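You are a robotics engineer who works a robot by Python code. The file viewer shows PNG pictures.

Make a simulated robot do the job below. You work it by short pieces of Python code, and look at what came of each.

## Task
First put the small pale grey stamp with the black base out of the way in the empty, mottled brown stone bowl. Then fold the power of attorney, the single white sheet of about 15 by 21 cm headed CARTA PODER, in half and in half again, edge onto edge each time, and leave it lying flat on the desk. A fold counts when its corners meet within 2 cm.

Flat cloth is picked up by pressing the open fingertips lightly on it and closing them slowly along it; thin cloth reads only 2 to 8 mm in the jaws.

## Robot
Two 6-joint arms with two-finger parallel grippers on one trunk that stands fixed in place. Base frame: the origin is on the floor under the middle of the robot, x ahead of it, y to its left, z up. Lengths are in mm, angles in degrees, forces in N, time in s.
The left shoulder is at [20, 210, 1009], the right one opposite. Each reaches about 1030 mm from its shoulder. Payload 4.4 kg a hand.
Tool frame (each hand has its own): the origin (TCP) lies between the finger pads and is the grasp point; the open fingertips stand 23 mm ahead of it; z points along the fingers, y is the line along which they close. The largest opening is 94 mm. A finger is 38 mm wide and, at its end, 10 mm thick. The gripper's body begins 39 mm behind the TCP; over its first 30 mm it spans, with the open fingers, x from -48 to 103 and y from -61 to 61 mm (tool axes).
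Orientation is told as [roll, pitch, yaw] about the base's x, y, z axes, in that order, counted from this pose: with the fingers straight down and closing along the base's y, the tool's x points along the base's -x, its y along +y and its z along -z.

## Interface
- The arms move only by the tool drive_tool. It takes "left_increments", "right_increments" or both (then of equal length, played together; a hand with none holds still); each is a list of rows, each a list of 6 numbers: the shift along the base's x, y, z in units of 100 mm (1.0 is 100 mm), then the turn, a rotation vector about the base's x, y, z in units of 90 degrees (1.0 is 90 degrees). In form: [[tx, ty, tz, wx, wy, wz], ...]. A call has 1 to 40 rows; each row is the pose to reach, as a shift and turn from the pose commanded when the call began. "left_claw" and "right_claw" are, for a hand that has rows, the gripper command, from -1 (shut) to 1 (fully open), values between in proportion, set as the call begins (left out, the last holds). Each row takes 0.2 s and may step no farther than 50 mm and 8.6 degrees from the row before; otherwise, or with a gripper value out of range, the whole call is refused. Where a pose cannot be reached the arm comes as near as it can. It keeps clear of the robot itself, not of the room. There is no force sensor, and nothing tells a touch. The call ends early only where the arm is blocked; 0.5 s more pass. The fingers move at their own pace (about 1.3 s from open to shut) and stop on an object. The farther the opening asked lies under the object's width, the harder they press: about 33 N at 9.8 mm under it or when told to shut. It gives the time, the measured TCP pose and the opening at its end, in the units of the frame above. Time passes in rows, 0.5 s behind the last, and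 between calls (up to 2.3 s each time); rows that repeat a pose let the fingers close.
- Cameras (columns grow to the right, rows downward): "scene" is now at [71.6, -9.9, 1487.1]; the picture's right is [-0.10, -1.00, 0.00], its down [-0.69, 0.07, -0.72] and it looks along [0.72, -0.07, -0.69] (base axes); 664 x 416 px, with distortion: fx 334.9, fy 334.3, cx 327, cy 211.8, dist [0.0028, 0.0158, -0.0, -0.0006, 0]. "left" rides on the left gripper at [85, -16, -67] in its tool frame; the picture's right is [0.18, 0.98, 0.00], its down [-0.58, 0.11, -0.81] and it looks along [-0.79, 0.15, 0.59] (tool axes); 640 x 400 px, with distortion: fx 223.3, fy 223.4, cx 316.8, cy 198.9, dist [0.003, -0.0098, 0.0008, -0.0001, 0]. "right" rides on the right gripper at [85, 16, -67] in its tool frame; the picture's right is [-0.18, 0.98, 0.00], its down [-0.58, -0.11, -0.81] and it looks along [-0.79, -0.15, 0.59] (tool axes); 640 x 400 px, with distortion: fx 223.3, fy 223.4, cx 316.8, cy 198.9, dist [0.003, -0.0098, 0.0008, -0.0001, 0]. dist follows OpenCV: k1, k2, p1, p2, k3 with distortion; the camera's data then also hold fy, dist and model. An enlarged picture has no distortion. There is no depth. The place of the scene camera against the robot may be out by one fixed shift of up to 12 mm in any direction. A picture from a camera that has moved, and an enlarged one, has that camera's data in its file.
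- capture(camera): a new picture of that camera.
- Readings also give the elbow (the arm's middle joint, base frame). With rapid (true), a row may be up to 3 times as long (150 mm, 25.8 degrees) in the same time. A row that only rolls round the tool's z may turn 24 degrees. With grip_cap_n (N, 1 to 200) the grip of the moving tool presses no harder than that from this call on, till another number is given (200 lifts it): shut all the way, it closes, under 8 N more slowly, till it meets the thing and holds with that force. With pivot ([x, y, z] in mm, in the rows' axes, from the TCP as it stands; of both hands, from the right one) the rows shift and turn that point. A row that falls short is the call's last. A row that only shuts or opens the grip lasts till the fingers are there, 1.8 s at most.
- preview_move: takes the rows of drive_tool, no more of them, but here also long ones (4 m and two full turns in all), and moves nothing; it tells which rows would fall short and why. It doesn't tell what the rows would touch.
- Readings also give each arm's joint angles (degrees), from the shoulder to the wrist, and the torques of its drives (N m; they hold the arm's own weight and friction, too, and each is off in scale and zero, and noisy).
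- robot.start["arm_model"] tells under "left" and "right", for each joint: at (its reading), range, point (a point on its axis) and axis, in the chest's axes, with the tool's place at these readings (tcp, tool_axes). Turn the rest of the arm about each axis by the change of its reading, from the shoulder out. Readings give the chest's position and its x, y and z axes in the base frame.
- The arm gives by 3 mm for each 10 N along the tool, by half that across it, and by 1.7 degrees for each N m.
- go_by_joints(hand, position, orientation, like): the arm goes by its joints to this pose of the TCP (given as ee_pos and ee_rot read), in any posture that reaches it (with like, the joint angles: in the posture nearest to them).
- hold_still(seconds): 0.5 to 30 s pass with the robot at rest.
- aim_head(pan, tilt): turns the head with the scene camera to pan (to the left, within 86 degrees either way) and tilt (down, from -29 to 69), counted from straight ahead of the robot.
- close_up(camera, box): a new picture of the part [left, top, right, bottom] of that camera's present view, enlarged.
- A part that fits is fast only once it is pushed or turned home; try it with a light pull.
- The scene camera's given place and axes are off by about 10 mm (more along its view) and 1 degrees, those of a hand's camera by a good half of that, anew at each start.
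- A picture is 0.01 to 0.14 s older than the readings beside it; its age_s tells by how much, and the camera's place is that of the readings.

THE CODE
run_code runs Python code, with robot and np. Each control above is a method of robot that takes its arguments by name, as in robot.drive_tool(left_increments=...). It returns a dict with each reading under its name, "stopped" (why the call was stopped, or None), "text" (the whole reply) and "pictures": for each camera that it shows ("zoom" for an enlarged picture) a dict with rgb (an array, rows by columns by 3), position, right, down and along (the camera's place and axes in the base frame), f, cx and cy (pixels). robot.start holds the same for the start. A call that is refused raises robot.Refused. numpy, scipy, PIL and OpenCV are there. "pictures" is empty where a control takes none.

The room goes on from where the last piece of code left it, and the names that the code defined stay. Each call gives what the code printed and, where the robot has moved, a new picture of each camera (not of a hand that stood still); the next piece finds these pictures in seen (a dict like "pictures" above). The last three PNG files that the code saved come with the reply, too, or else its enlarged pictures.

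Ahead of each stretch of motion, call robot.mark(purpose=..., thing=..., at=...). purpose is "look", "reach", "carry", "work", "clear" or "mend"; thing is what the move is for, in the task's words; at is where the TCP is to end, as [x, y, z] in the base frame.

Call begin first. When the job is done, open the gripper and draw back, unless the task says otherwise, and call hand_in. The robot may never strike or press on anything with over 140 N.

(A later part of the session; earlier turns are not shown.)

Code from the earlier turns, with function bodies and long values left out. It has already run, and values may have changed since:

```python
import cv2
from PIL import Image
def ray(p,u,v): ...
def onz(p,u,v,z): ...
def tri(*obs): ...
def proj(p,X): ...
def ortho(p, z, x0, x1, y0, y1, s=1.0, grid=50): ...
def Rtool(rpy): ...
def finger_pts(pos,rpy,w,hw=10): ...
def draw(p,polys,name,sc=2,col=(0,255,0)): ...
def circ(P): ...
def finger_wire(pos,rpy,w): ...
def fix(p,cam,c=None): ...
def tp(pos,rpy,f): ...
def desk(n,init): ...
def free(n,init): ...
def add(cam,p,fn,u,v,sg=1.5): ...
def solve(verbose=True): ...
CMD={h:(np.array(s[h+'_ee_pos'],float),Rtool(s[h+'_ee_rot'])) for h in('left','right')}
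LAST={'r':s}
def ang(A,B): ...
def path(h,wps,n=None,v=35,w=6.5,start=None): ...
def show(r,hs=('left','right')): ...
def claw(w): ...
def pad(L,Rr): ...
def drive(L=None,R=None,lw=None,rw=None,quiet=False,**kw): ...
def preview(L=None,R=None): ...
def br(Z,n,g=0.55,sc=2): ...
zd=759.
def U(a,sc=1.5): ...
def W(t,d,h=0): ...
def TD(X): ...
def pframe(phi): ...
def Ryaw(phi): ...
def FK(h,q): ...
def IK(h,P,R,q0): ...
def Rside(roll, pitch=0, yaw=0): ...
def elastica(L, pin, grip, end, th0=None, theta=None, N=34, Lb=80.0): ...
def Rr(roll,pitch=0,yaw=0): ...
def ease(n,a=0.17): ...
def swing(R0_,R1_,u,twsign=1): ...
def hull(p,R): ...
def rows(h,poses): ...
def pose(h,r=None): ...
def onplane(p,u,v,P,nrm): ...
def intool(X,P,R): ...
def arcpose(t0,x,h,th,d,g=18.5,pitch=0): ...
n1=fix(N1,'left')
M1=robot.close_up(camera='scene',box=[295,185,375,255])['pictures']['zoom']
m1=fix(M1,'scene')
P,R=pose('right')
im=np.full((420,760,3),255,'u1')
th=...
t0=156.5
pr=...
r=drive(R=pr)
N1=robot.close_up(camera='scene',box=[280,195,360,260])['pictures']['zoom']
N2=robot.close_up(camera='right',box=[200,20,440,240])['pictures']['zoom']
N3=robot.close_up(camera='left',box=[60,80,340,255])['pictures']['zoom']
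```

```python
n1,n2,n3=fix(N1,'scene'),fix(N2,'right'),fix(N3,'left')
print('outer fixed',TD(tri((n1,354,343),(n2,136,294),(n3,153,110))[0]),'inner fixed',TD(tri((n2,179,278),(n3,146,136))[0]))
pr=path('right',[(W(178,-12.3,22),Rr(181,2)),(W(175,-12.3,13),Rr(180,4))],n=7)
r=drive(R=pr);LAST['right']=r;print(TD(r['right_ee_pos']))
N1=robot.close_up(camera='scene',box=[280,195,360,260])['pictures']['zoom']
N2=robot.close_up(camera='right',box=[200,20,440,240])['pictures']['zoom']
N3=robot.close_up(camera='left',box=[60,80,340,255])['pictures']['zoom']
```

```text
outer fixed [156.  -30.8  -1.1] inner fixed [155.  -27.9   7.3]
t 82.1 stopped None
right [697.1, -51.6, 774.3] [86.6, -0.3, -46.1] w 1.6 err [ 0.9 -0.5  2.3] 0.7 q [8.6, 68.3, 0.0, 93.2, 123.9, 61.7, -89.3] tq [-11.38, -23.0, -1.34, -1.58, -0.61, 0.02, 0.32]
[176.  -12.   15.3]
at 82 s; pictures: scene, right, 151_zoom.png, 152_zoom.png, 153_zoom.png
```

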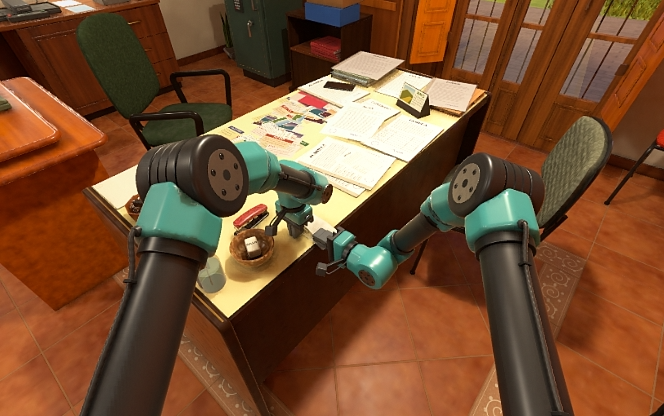

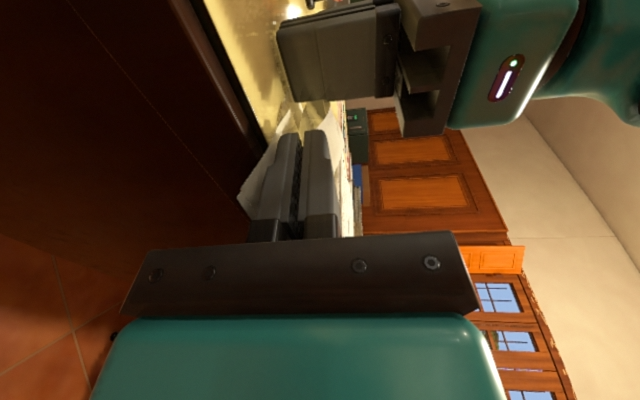

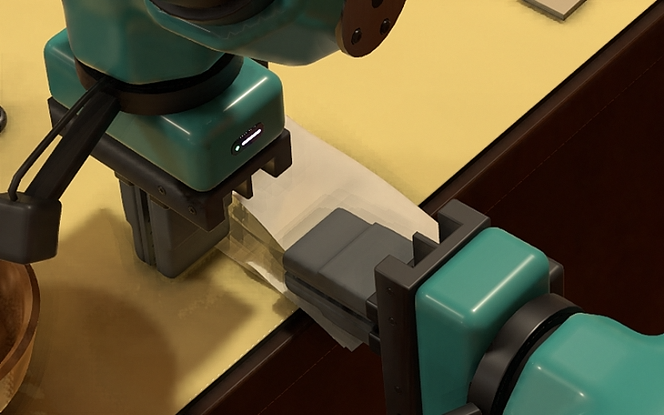

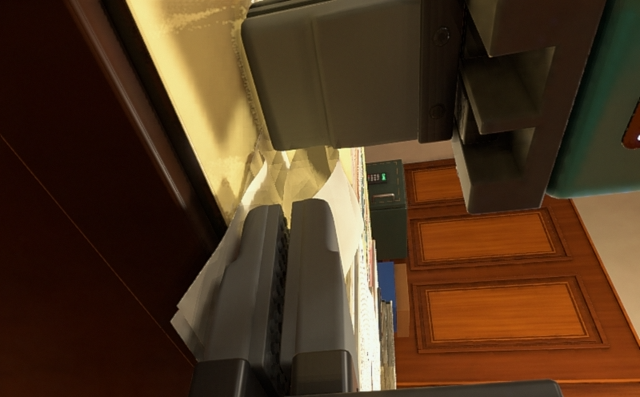

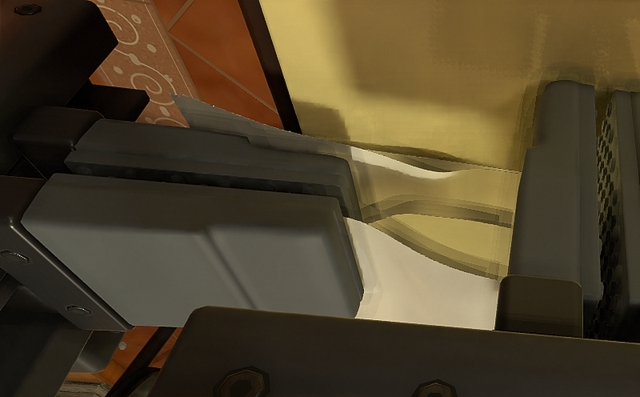

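```python
robot.mark(purpose='reach',thing='the arch of the second fold, to crease it',at=[float(x) for x in W(226,55,23+42)])
r=drive(L=path('left',[(W(146,63.5,31),Ryaw(90)),(W(139,63,45),Ryaw(90)),(W(150,61,70),Ryaw(90)),(W(188,58,76),Ryaw(90)),(W(225,55,68),Ryaw(90))],v=22));LAST['left']=r
N1=robot.close_up(camera='scene',box=[280,195,360,260])['pictures']['zoom']
N2=robot.close_up(camera='right',box=[200,20,440,240])['pictures']['zoom']
```

```text
t 84.3 stopped None
left [778.8, -39.8, 826.3] [-0.2, -0.1, -46.2] w 2.8 err [-0.6  0.3 -0.7] 0.4 q [-21.8, 73.9, 0.0, 55.0, -21.2, 60.5, -12.5] tq [-16.01, -42.82, 0.23, -10.72, -1.03, -0.14, 0.16]
at 84 s; pictures: scene, left, 156_zoom.png, 157_zoom.png
```

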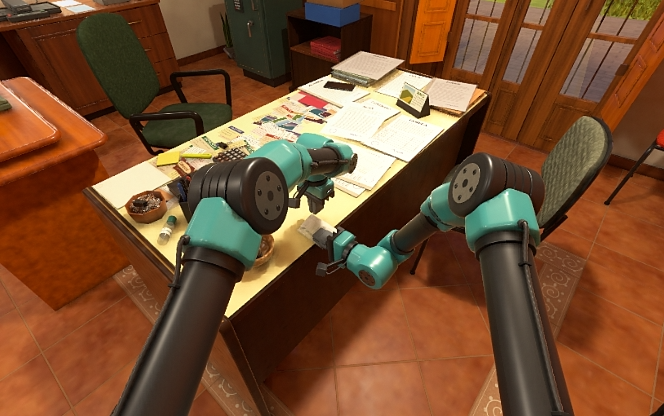

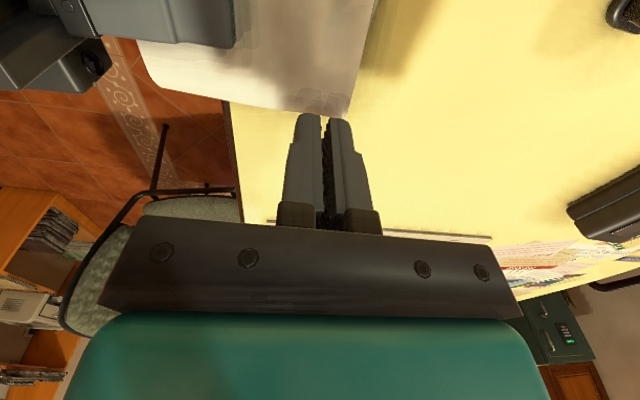

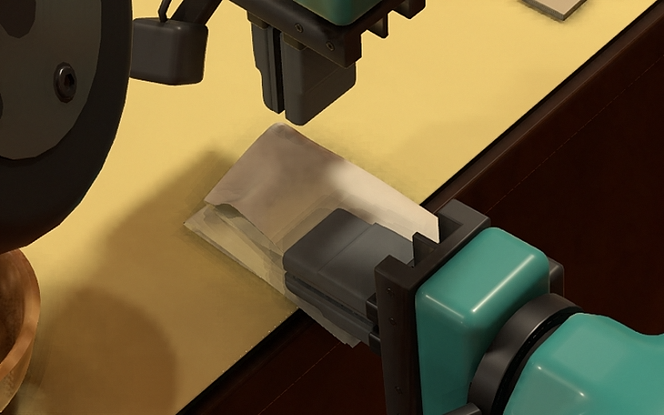

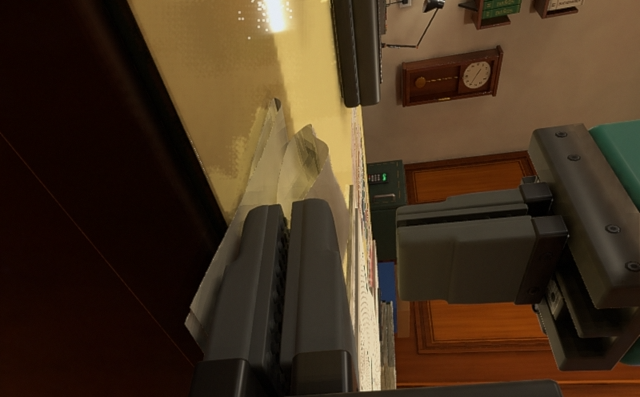

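```python
n1,n2,lf=fix(N1,'scene'),fix(N2,'right'),fix(seen['left'],'left')
for nme,a,b in[('bottom far',(184,224),(276,98)),('top far',(205,202),(309,124)),('near fixed',(352,348),(184,322))]:
    X,e_=tri((n1,*a),(n2,*b));print(nme,TD(X),np.round(e_,1))
print('fold far',TD(tri((n1,282,123),(lf,346,117))[0]),[TD(onz(lf,*a,770)) for a in[(160,86),(230,100),(290,111),(346,117)]])
N4=robot.close_up(camera='scene',box=[295,208,345,250])['pictures']['zoom'];br(N4,'a.png',0.7,1.5)
N5=robot.close_up(camera='right',box=[250,60,360,170])['pictures']['zoom'];br(N5,'b.png',0.8,1.5)
```

```text
bottom far [159.   73.8   0.5] [0.4 0.4]
top far [167.6  68.   11.9] [0.6 0.6]
near fixed [157.5 -29.1  -6.2] [0.1 0.1]
fold far [221.5  69.4  20.6] [array([227.6, -33.4,  11. ]), array([228.9,   3.3,  11. ]), array([229.3,  37.8,  11. ]), array([226.8,  72. ,  11. ])]
at 84 s; pictures: a.png, b.png
```

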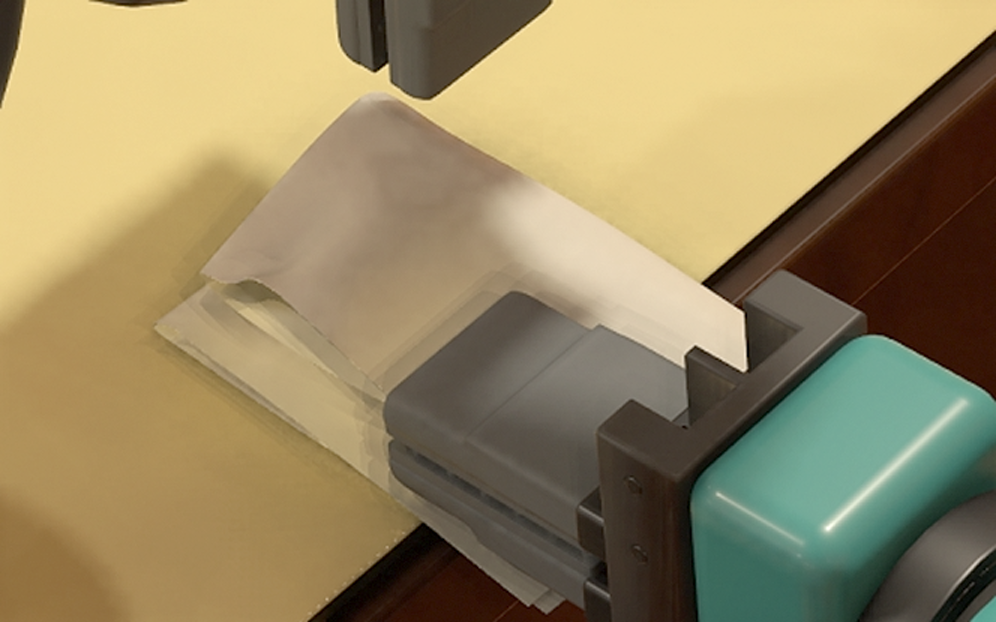

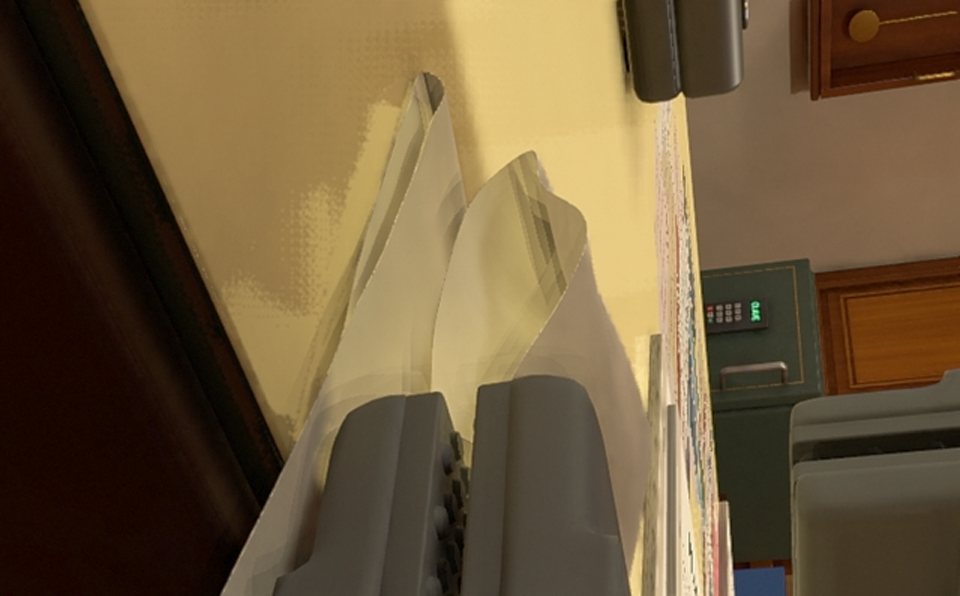

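```python
robot.mark(purpose='work',thing='crease the second fold of the power of attorney',at=[float(x) for x in W(226,53,25)])
r=drive(L=path('left',[(W(226,53,23+24),Ryaw(90)),(W(226,53,23+10),Ryaw(90)),(W(226,53,19),Ryaw(90))],n=12),lw=18);LAST['left']=r;print(TD(r['left_ee_pos']))
N1=robot.close_up(camera='scene',box=[280,195,360,260])['pictures']['zoom']
N2=robot.close_up(camera='right',box=[220,50,400,220])['pictures']['zoom']
```

```text
t 87.2 stopped None
left [777.2, -42.9, 786.5] [-0.3, -0.1, -46.2] w 18.1 err [-1.4 -0.7  8.5] 0.4 q [-20.9, 76.9, 0.0, 54.7, -21.8, 57.8, -12.2] tq [-12.95, -33.9, -1.28, -8.94, -0.72, -1.23, 0.05]
[225.5  51.5  27.5]
at 87 s; pictures: scene, left, 162_zoom.png, 163_zoom.png
```

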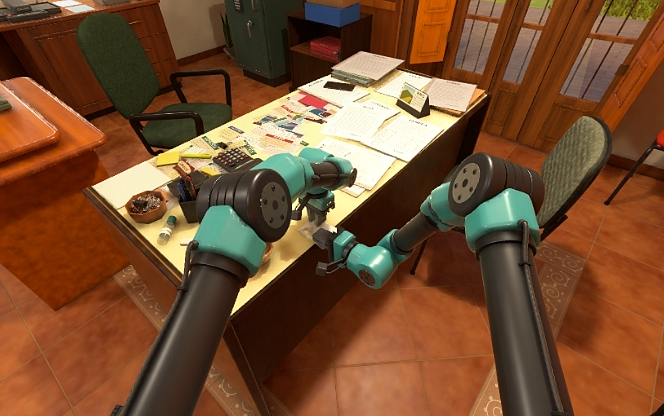

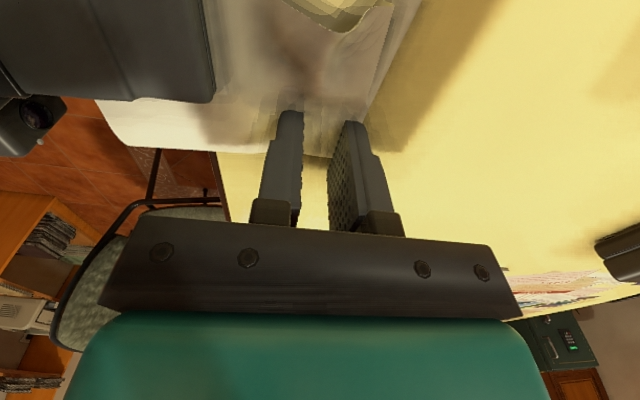

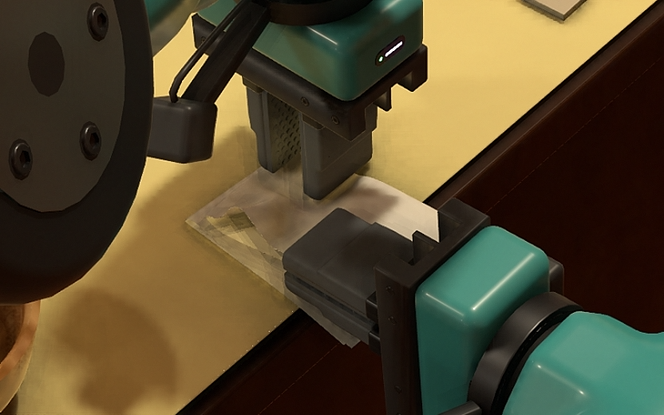

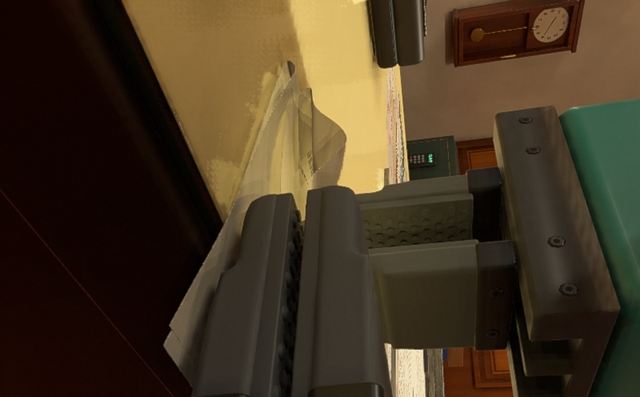

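```python
lf=fix(seen['left'],'left');print([TD(onz(lf,*a,763)) for a in[(130,146),(215,152),(260,152),(320,156)]])
r=drive(L=path('left',[(W(227,51,40),Ryaw(90)),(W(232,37,48),Ryaw(90)),(W(236,22,42),Ryaw(90)),(W(236,21,19.5),Ryaw(90))],n=12));LAST['left']=r;print(TD(r['left_ee_pos']))
N1=robot.close_up(camera='scene',box=[280,195,360,260])['pictures']['zoom']
N2=robot.close_up(camera='right',box=[220,50,400,220])['pictures']['zoom']
```

```text
[array([242.3, -40.7,   4. ]), array([238.3,   0.6,   4. ]), array([233.9,  23.3,   4. ]), array([230.6,  54.2,   4. ])]
t 90.1 stopped None
left [761.6, -70.6, 787.9] [-0.5, 0.1, -46.3] w 18.2 err [-1.   1.1  9.4] 0.6 q [-23.2, 76.8, 0.0, 56.5, -21.5, 57.2, -9.7] tq [-12.66, -32.79, -0.73, -10.95, -0.76, -1.78, 0.0]
[234.5  21.   28.9]
at 90 s; pictures: scene, left, 166_zoom.png, 167_zoom.png
```

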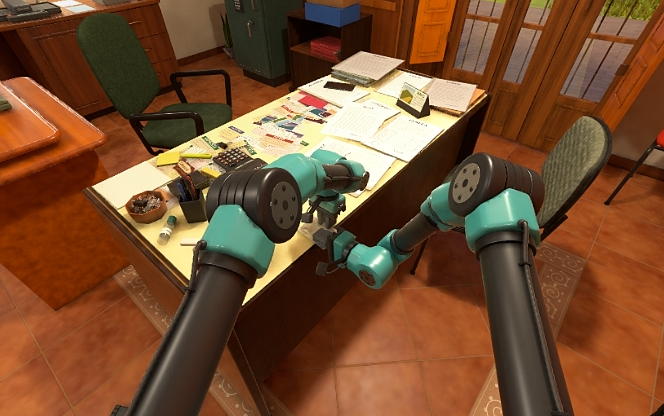

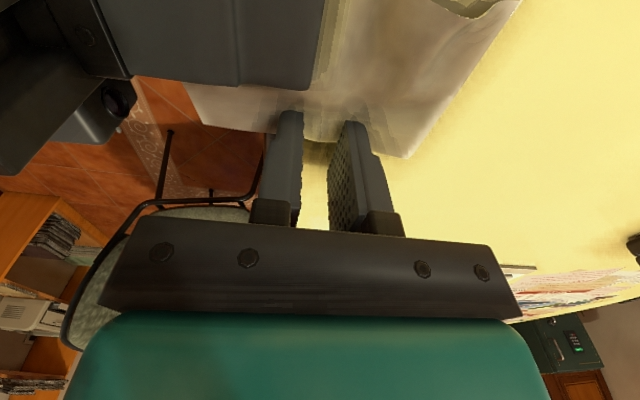

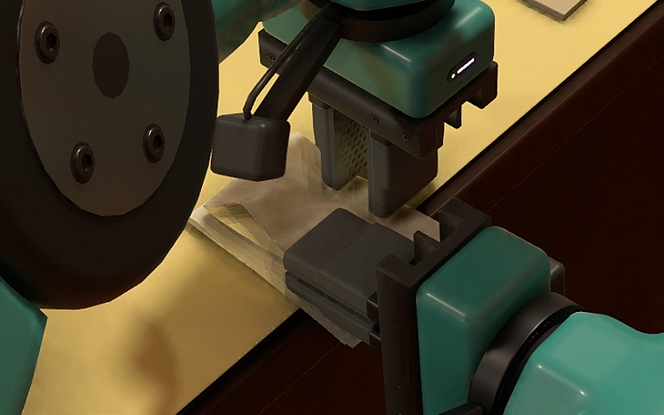

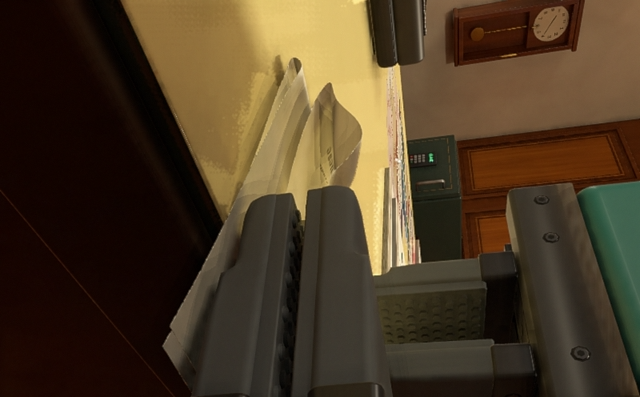

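```python
robot.mark(purpose='clear',thing='the turned-over corner of the power of attorney',at=[float(x) for x in W(176,-85,24)])
r=drive(R=path('right',[(W(175.5,-12.3,19.5),Rr(180,2))],n=2),L=path('left',[(W(236,21,23.5),Ryaw(90))],n=2),quiet=True)
r=drive(R=[CMD['right']],rw=11,quiet=True)
r=drive(R=path('right',[(W(175.5,-55,19.5),Rr(180,0)),(W(178,-88,24),Rr(180,0))],v=16));LAST['right']=r;LAST['left']=r;show(r,['left'])
N2=robot.close_up(camera='right',box=[200,10,400,170])['pictures']['zoom']
N3=robot.close_up(camera='scene',box=[280,195,360,260])['pictures']['zoom']
```

```text
t 93.6 stopped None
right [644.5, -106.7, 783.7] [89.9, -0.1, -45.6] w 10.8 err [ 0.6 -0.8  0.7] 0.3 q [14.8, 64.9, 0.0, 101.7, 119.0, 69.2, -92.8] tq [-10.99, -25.84, -2.18, -2.51, 0.34, 1.25, 0.25]
t 93.6 stopped None
left [762.6, -71.7, 786.8] [-0.3, -0.2, -46.2] w 18.1 err [ 0.  -0.   4.3] 0.5 q [-23.2, 76.9, 0.0, 56.5, -21.8, 56.7, -9.4] tq [-15.05, -39.11, -1.54, -11.61, -0.72, -0.21, 0.1]
at 94 s; pictures: scene, right, 172_zoom.png, 173_zoom.png
```

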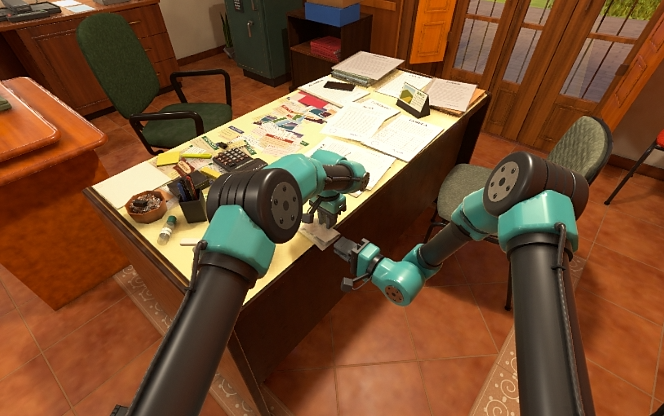

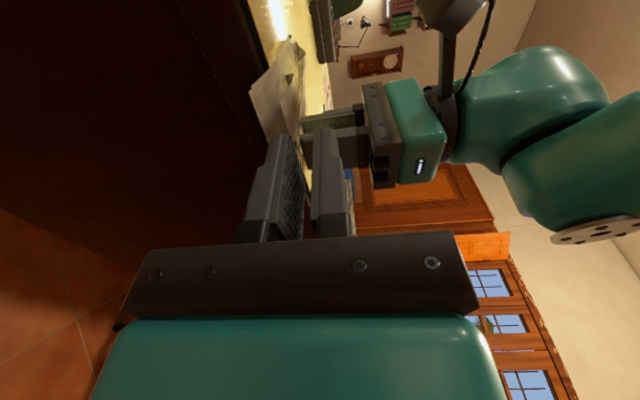

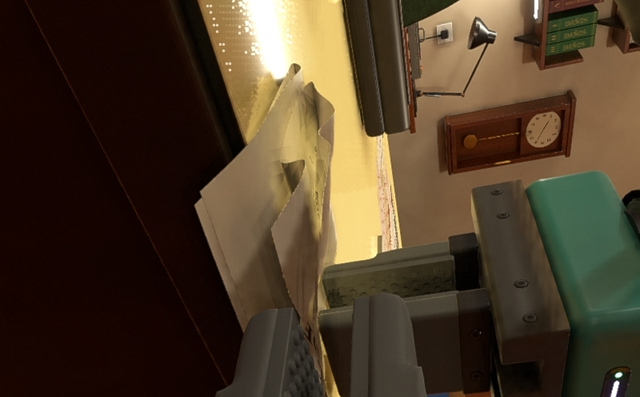

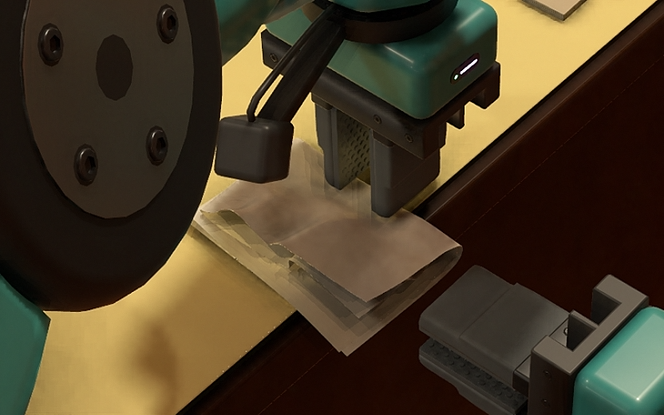

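```python
robot.mark(purpose='work',thing='slide the folded power of attorney onto the desk',at=[float(x) for x in W(228,75,24)])
r=drive(L=path('left',[(W(228,75,23.5),Ryaw(90))],v=10));LAST['left']=r;print(TD(r['left_ee_pos']))
N2=robot.close_up(camera='right',box=[230,0,390,140])['pictures']['zoom']
N3=robot.close_up(camera='scene',box=[280,195,360,260])['pictures']['zoom']
```

```text
t 95.5 stopped None
left [794.6, -28.3, 786.1] [-0.3, -0.2, -46.2] w 18.1 err [-1.2  0.1  3.6] 0.5 q [-19.6, 78.7, 0.0, 49.5, -21.4, 60.5, -14.6] tq [-15.38, -40.0, -2.06, -10.81, -0.92, -0.04, -0.04]
[227.1  74.2  27.1]
at 96 s; pictures: scene, left, 176_zoom.png, 177_zoom.png
```

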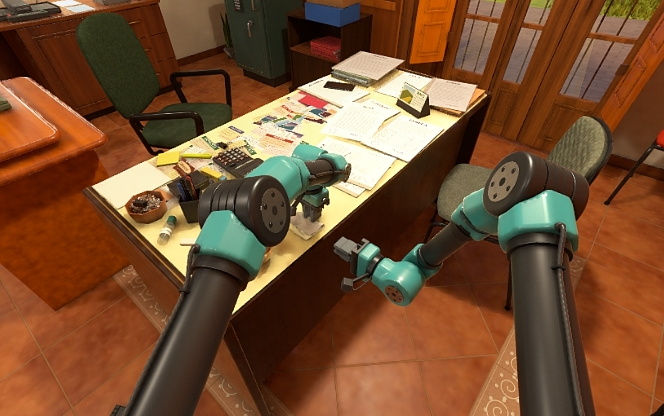

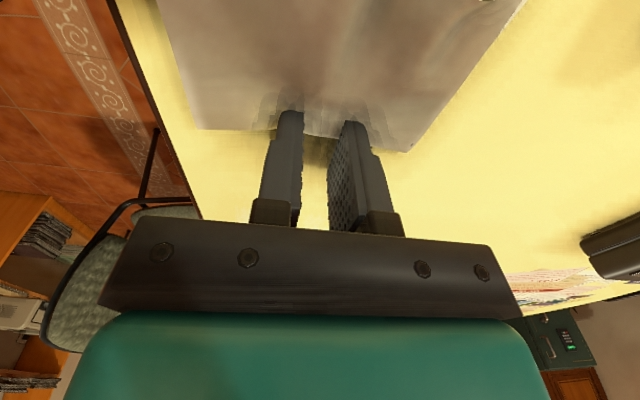

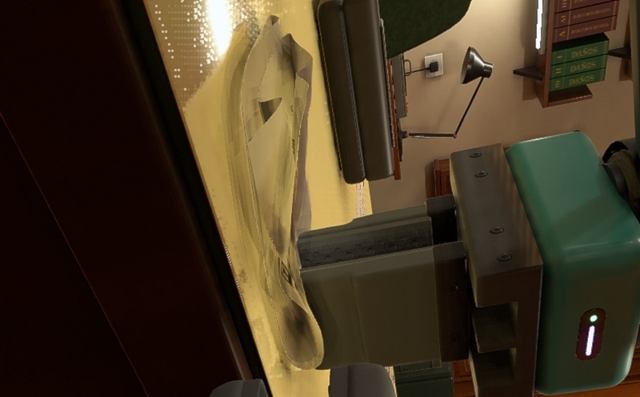

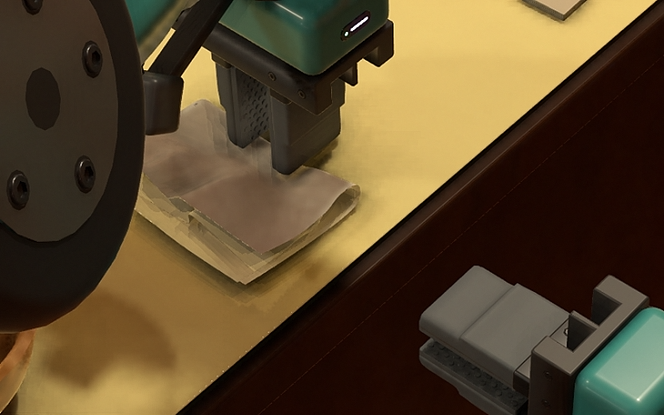

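```python
n2,n3,lf=fix(N2,'right'),fix(N3,'scene'),fix(seen['left'],'left')
print('fold near end',TD(tri((n3,359,190),(lf,203,127))[0]),TD(tri((n3,359,195),(n2,305,368))[0]),'far end',TD(onz(lf,408,152,764)))
print('bottom near corner',TD(tri((n3,245,284),(n2,248,143))[0]))
robot.mark(purpose='work',thing='crease the rest of the second fold',at=[float(x) for x in W(217,42,25)])
r=drive(L=path('left',[(W(227,74,42),Ryaw(90)),(W(222,58,51),Ryaw(90)),(W(217,43,44),Ryaw(90)),(W(217,42,19),Ryaw(90))],n=12));LAST['left']=r;print(TD(r['left_ee_pos']))
N2=robot.close_up(camera='right',box=[230,0,390,140])['pictures']['zoom']
N3=robot.close_up(camera='scene',box=[280,195,360,260])['pictures']['zoom']
```

```text
fold near end [222.   21.9   8.4] [219.1  20.2   7.6] far end [221.4 120.2   5. ]
bottom near corner [150.2  23.8   6.5]
t 98.2 stopped None
left [763.7, -42.9, 784.6] [0.0, -0.3, -46.3] w 18.1 err [-0.7  0.5  6.6] 0.5 q [-21.3, 75.0, 0.0, 59.9, -22.9, 54.7, -10.1] tq [-12.71, -33.55, -1.01, -8.56, -0.26, -0.31, 0.05]
[216.1  41.8  25.6]
at 98 s; pictures: scene, left, 180_zoom.png, 181_zoom.png
```

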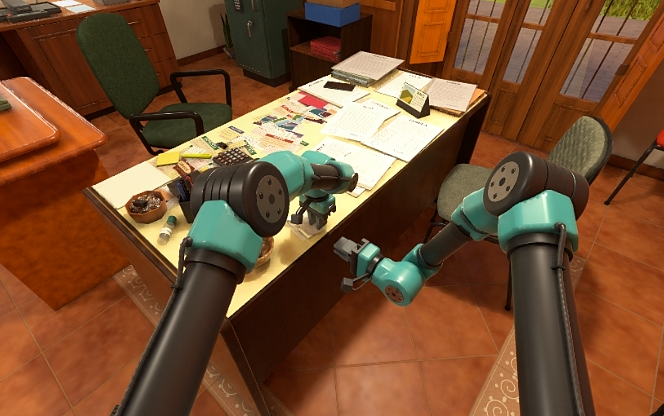

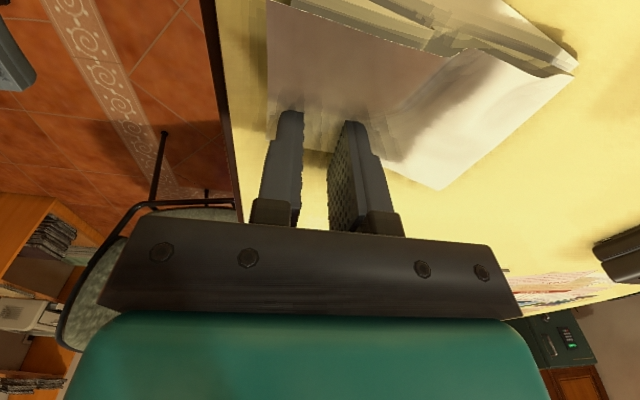

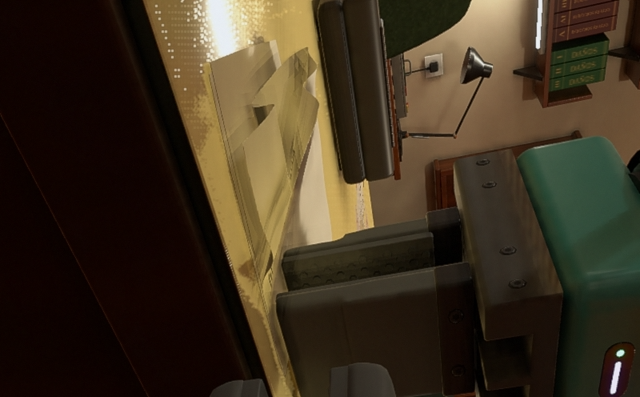

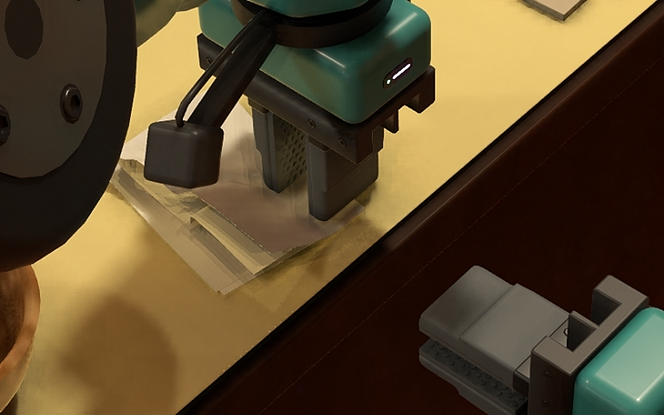

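```python
robot.mark(purpose='work',thing='smooth the folded power of attorney flat',at=[float(x) for x in W(205,50,70)])
r=drive(L=path('left',[(W(217,42,45),Ryaw(90)),(W(205,50,75),Ryaw(90))],v=16));LAST['left']=r
N1=robot.close_up(camera='left',box=[200,0,520,200])['pictures']['zoom']
N2=robot.close_up(camera='right',box=[240,0,350,120])['pictures']['zoom']
N3=robot.close_up(camera='scene',box=[280,205,340,250])['pictures']['zoom']
```

```text
t 99.8 stopped None
left [762.1, -28.0, 834.9] [-0.1, -0.2, -46.4] w 17.4 err [0.3 1.2 0.9] 0.5 q [-21.7, 69.9, 0.0, 62.7, -22.0, 57.0, -11.0] tq [-15.97, -40.95, -1.77, -12.83, -1.01, -0.01, -0.1]
at 100 s; pictures: scene, left, 184_zoom.png, 185_zoom.png, 186_zoom.png
```

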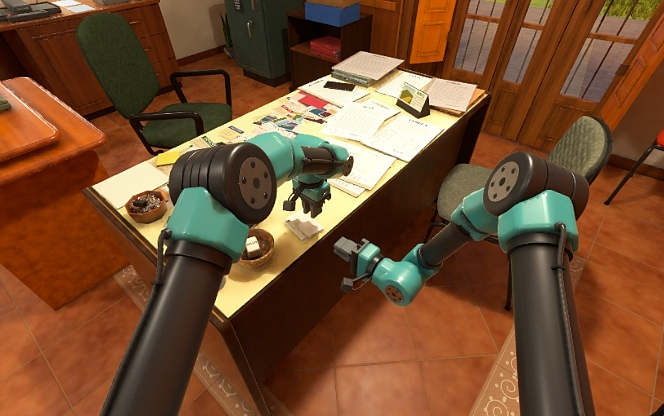

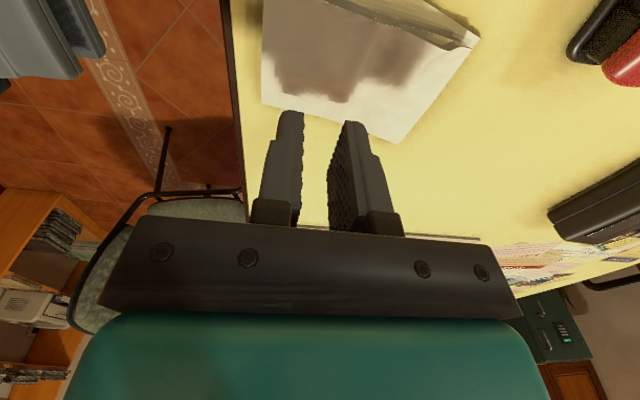

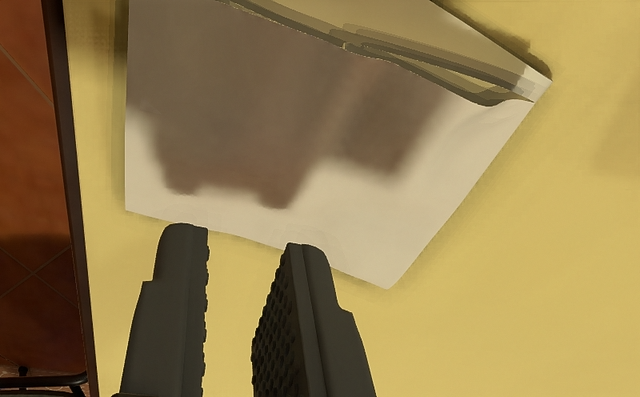

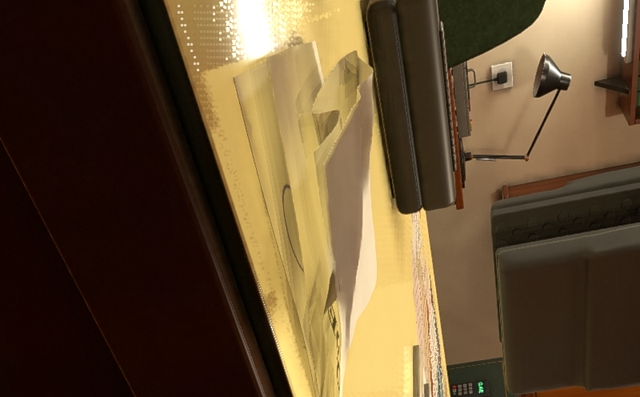

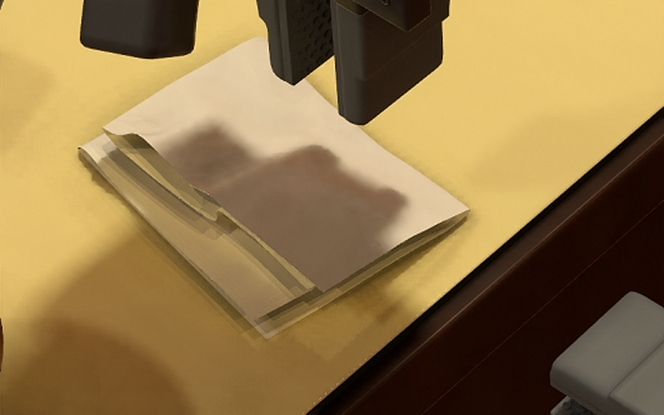

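```python
N4=robot.close_up(camera='scene',box=[285,214,325,245])['pictures']['zoom'];br(N4,'a.png',0.9,1.6)
N5=robot.close_up(camera='right',box=[255,5,325,75])['pictures']['zoom'];br(N5,'b.png',1.2,2)
n1,n2,n3=fix(N1,'left'),fix(N2,'right'),fix(N3,'scene')
for nme,a,b in[('bottom outer',(268,339),(233,77)),('top outer',(323,293),(325,167)),('top inner',(307,304),(316,152))]:
    X,e_=tri((n3,*a),(n2,*b));print(nme,TD(X),np.round(e_,1))
for nme,a,b in[('bottom far',(78,149),(552,81)),('top far',(103,129),(535,102)),('fold far',(258,38),(388,289)),('fold near',(470,210),(125,211))]:
    X,e_=tri((n3,*a),(n1,*b));print(nme,TD(X),np.round(e_,1))
```

```text
bottom outer [137.5  28.5   0.9] [0.6 0.6]
top outer [152.7  18.2  16.9] [0.1 0.1]
top inner [149.1  20.2  14.9] [1.3 1.3]
bottom far [160.  133.8  -2.6] [1. 1.]
top far [161.9 122.4  12.6] [0.7 0.7]
fold far [218.6 107.   22.7] [0.8 0.8]
fold near [217.8  14.9   4.4] [1.2 1.2]
at 100 s; pictures: a.png, b.png
```

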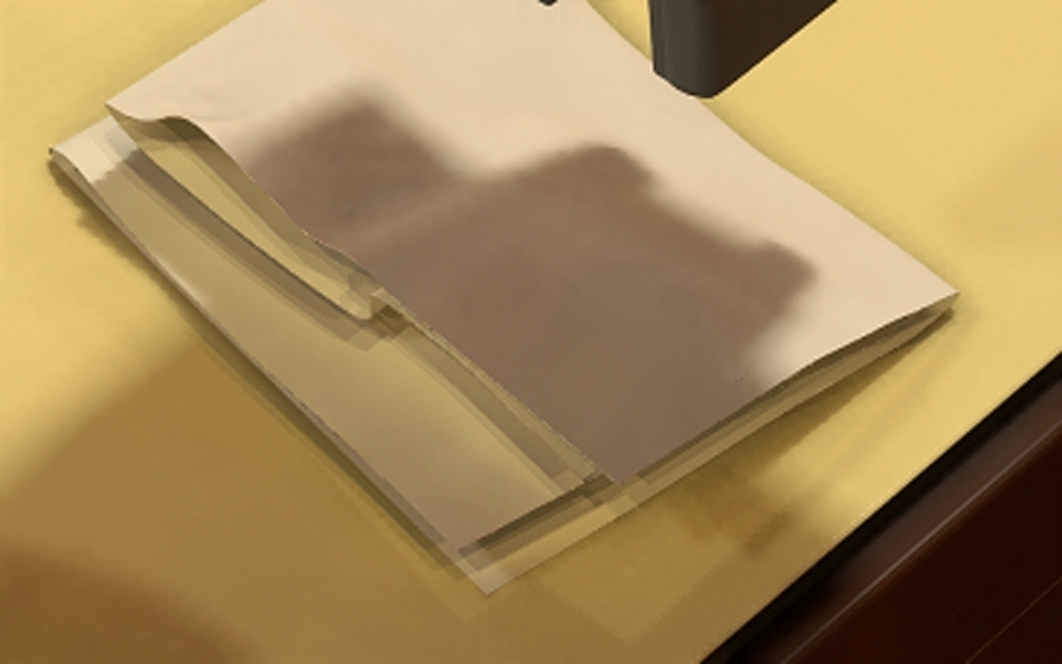

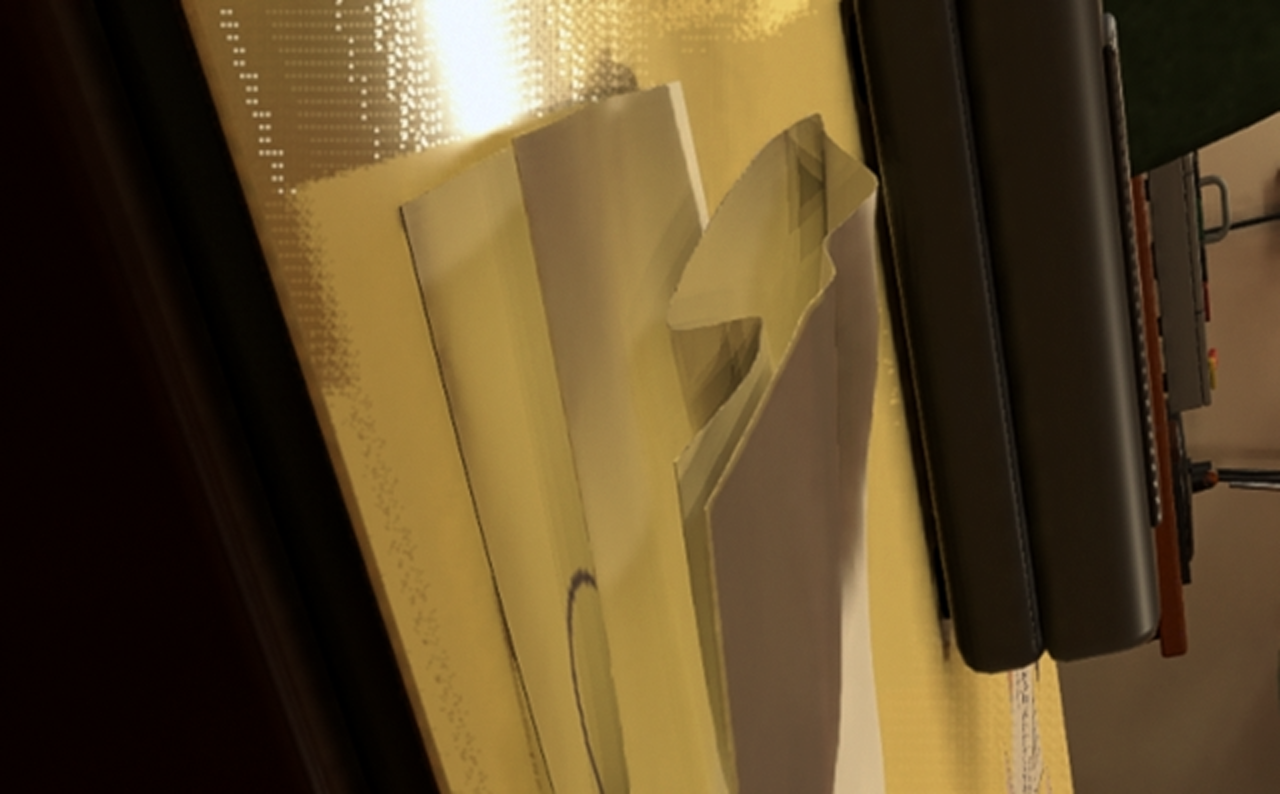

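```python
def uv(C,rot,u,v):
    a=np.radians(rot);return np.array(C)+u*np.array([np.cos(a),np.sin(a)])+v*np.array([-np.sin(a),np.cos(a)])
c=uv((137.5,28.5),-11,41,47);print(c)
robot.mark(purpose='mend',thing='the skewed second fold of the power of attorney',at=[float(x) for x in W(*c,25)])
r=drive(L=path('left',[(W(c[0]+2,c[1]-2,52),Ryaw(100)),(W(*c,40),Ryaw(101)),(W(*c,22.5),Ryaw(101))],n=11),lw=20);LAST['left']=r;print(TD(r['left_ee_pos']))
N1=robot.close_up(camera='left',box=[130,30,510,230])['pictures']['zoom']
N2=robot.close_up(camera='right',box=[240,0,350,120])['pictures']['zoom']
N3=robot.close_up(camera='scene',box=[280,205,340,250])['pictures']['zoom']
```

```text
[186.7  66.8]
t 102.3 stopped None
left [761.2, -4.8, 785.2] [-0.1, -0.3, -57.1] w 19.6 err [ 0.  -0.4  3.7] 0.4 q [-18.8, 71.8, 0.0, 65.2, -23.9, 52.1, -21.8] tq [-13.93, -36.7, -1.09, -10.12, -0.48, -0.45, 0.05]
[187.   66.6  26.2]
at 102 s; pictures: scene, left, 191_zoom.png, 192_zoom.png, 193_zoom.png
```

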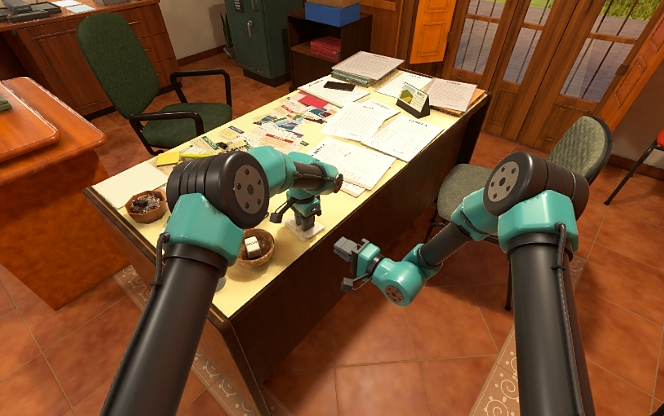

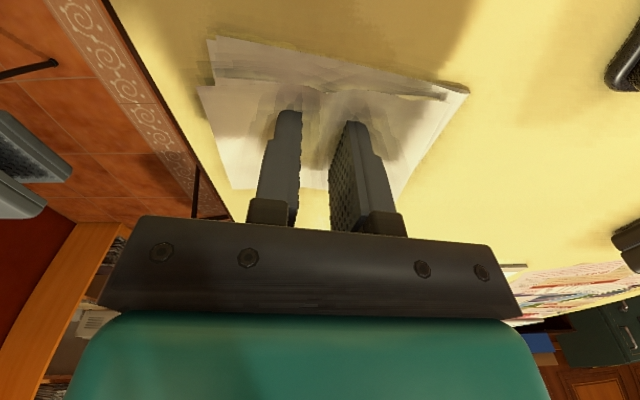

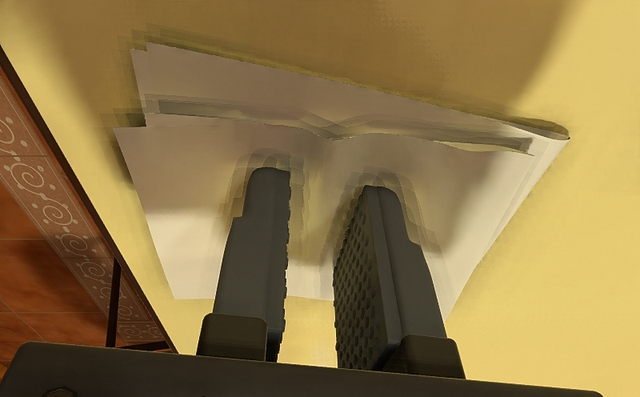

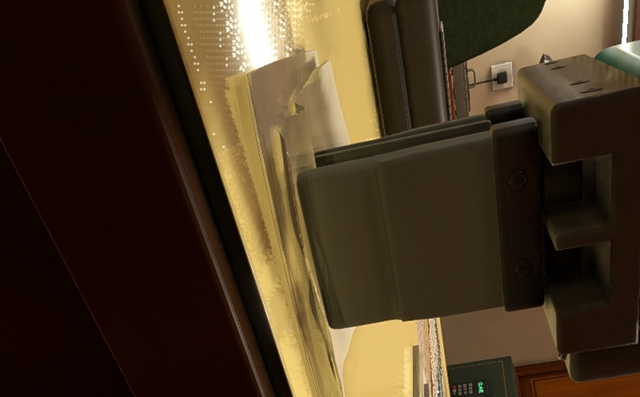

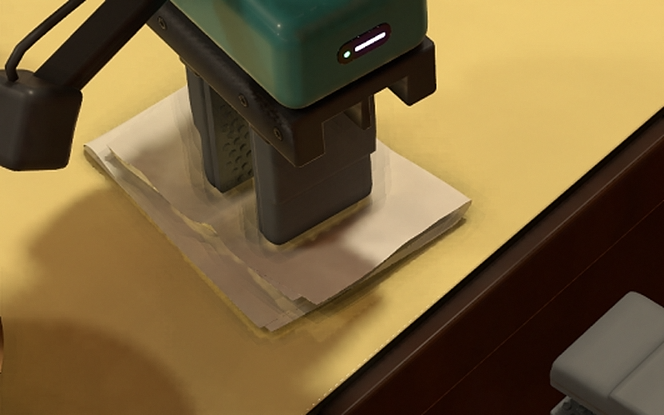

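```python
n1,n2,n3=fix(N1,'left'),fix(N2,'right'),fix(N3,'scene')
C={}
for nme,a,b in[('bottom outer',(270,332),(130,50)),('bottom inner',(259,326),(146,41)),('top inner',(305,303),(146,113)),('top outer',(317,305),(113,128)),('bottom far',(83,147),(569,138)),('top far',(107,148),(533,140)),('fold near',(471,201),(175,299))]:
    X,e_=tri((n3,*a),(n1,*b));C[nme]=TD(X);print(nme,TD(X),np.round(e_,1))
print(TD(tri((n3,270,332),(n1,130,50),(n2,245,72))[0]),TD(tri((n3,317,305),(n1,113,128),(n2,281,157))[0]))
```

```text
bottom outer [139.4  27.9   4.4] [0.8 0.8]
bottom inner [138.1  31.8   5. ] [0.3 0.3]
top inner [152.5  26.8   5.8] [0.5 0.5]
top outer [152.6  20.7  10.3] [0.4 0.4]
bottom far [152.3 121.2  13.2] [0.9 0.9]
top far [143.2 100.3  33.1] [0.6 0.6]
fold near [217.1  14.8   7.7] [0.1 0.1]
[138.3  28.    4.2] [151.9  20.9   9.1]
at 102 s; pictures: none, as the robot has not moved
```

```python
ct=uv((175,-26),24,40.2,46.6);print(ct)
pl=path('left',[(W(*ct,22.5),Ryaw(66))],v=10,w=5)
pr=path('right',[(W(159,-66,3),Rr(180))],n=len(pl))
preview(L=pl,R=pr)
robot.mark(purpose='mend',thing='the skewed second fold: bring its open corner over the desk edge',at=[float(x) for x in W(*ct,22.5)])
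r=drive(L=pl,R=pr,rw=26);LAST['left']=LAST['right']=r
N1=robot.close_up(camera='left',box=[130,10,410,185])['pictures']['zoom']
N2=robot.close_up(camera='right',box=[220,50,400,200])['pictures']['zoom']
N3=robot.close_up(camera='scene',box=[290,215,350,260])['pictures']['zoom']
```

```text
[192.8  32.9]
every row is in reach
t 104.8 stopped None
left [740.8, -30.9, 784.4] [0.0, -0.2, -22.1] w 19.8 err [-0.3  1.5  2.9] 0.3 q [-21.1, 71.1, 0.0, 69.0, -24.9, 49.8, 16.8] tq [-15.44, -37.66, -1.19, -10.14, -0.31, -0.14, 0.12]
right [646.3, -76.8, 763.2] [89.9, -0.1, -45.6] w 25.7 err [-0.2  0.1  1.2] 0.3 q [12.9, 68.6, 0.0, 100.0, 121.5, 69.8, -94.7] tq [-10.98, -25.96, -1.25, -2.36, 0.47, 1.17, 0.28]
at 105 s; pictures: scene, right, left, 197_zoom.png, 198_zoom.png, 199_zoom.png
```

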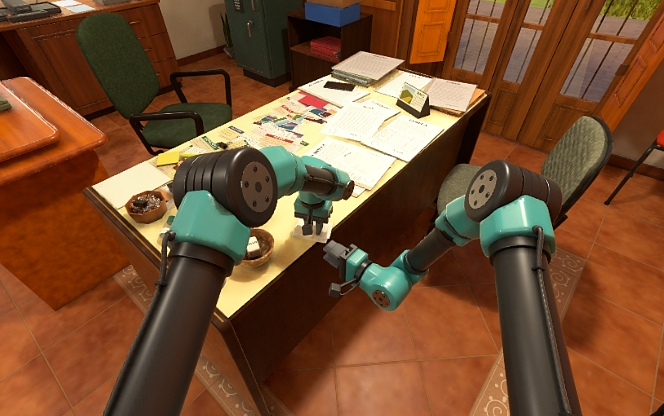

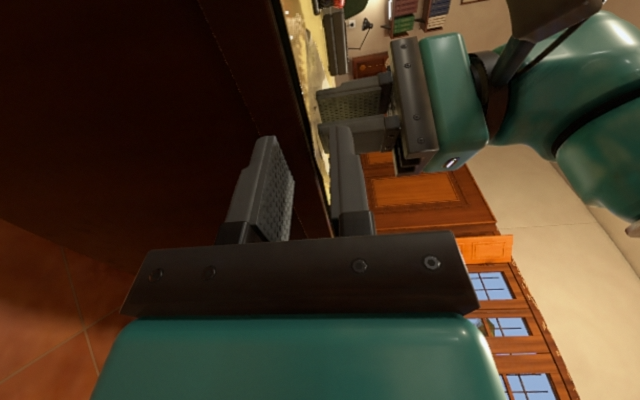

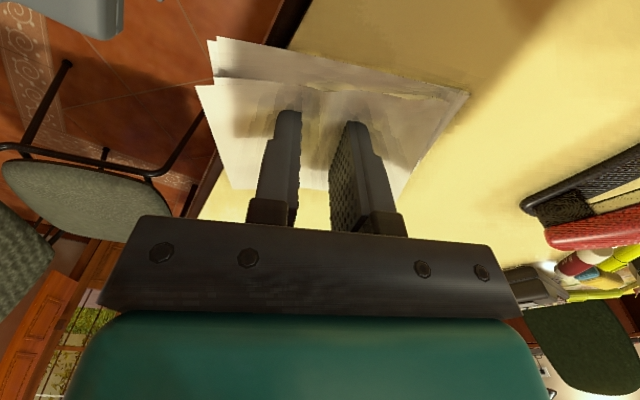

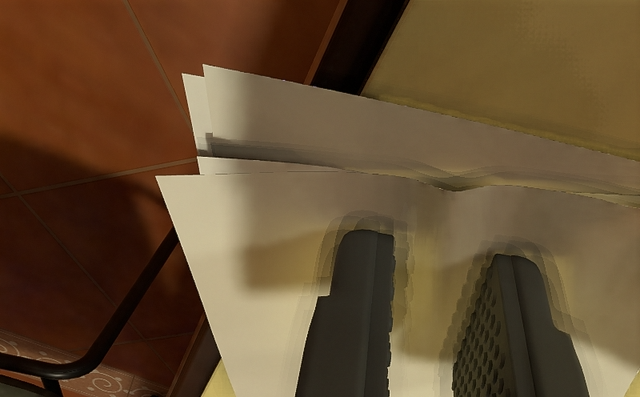

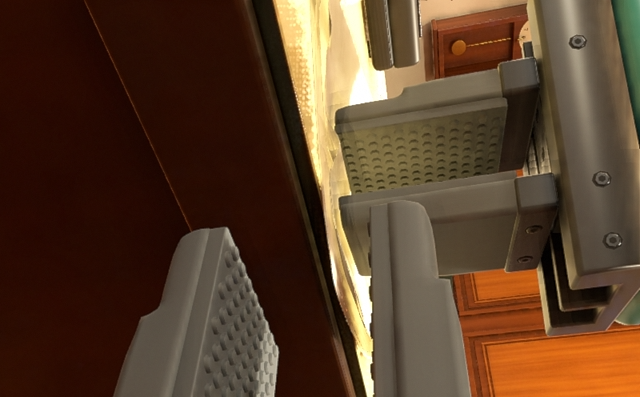

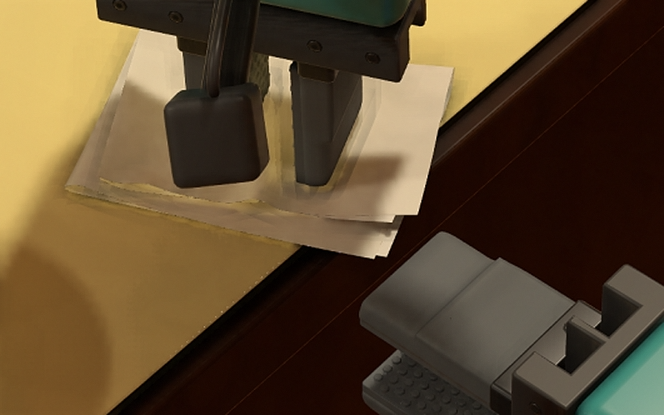

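```python
n1,n2,n3=fix(N1,'left'),fix(N2,'right'),fix(N3,'scene')
for nme,a,b in[('bottom outer',(387,257),(182,73)),('bottom inner',(374,259),(202,64)),('top inner',(392,222),(197,156)),('top outer',(418,215),(156,176))]:
    X,e_=tri((n3,*a),(n1,*b));C[nme]=TD(X);print(nme,TD(X),np.round(e_,1),'| left only at h',[TD(onz(n1,*b,zd+h_))[:2] for h_ in(2,6,10)])
P,R=pose('right')
print('finger tip upper corners seen by scene',[intool(onplane(n3,*a,P+R[:,1]*22.8,R[:,1]),P,R) for a in[(441,231),(362,300)]],TD(P))
print('fold near',TD(onz(n3,453,67,765)),'desk edge',[TD(onz(n1,*a,zd)) for a in[(361,94),(408,0)]],[TD(onz(n1,*a,zd-4)) for a in[(307,83),(346,0)]])
```

```text
bottom outer [175.5 -24.6   3.3] [0.6 0.6] | left only at h [array([176.9, -24.9]), array([174.9, -24.3]), array([172.8, -23.8])]
bottom inner [172.3 -22.3   3.7] [0.7 0.7] | left only at h [array([173.9, -22.8]), array([172. , -22.3]), array([170.1, -21.8])]
top inner [184.1 -19.1   7.8] [0.5 0.5] | left only at h [array([188.4, -19.7]), array([185.8, -19.3]), array([183.3, -19. ])]
top outer [190.8 -23.8   8.6] [0.5 0.5] | left only at h [array([196.2, -24.7]), array([193.3, -24.1]), array([190.4, -23.6])]
finger tip upper corners seen by scene [array([-18.7,  22.8,  22. ]), array([16.2, 22.8, 22.7])] [158.7 -66.1   4.2]
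fold near [247.6   9.9   6. ] desk edge [array([164.2,  -0.8,   0. ]), array([149.9,  -1.1,   0. ])] [array([169.5,  -8.4,  -4. ]), array([156.1,  -8.2,  -4. ])]
at 105 s; pictures: none, as the robot has not moved
```

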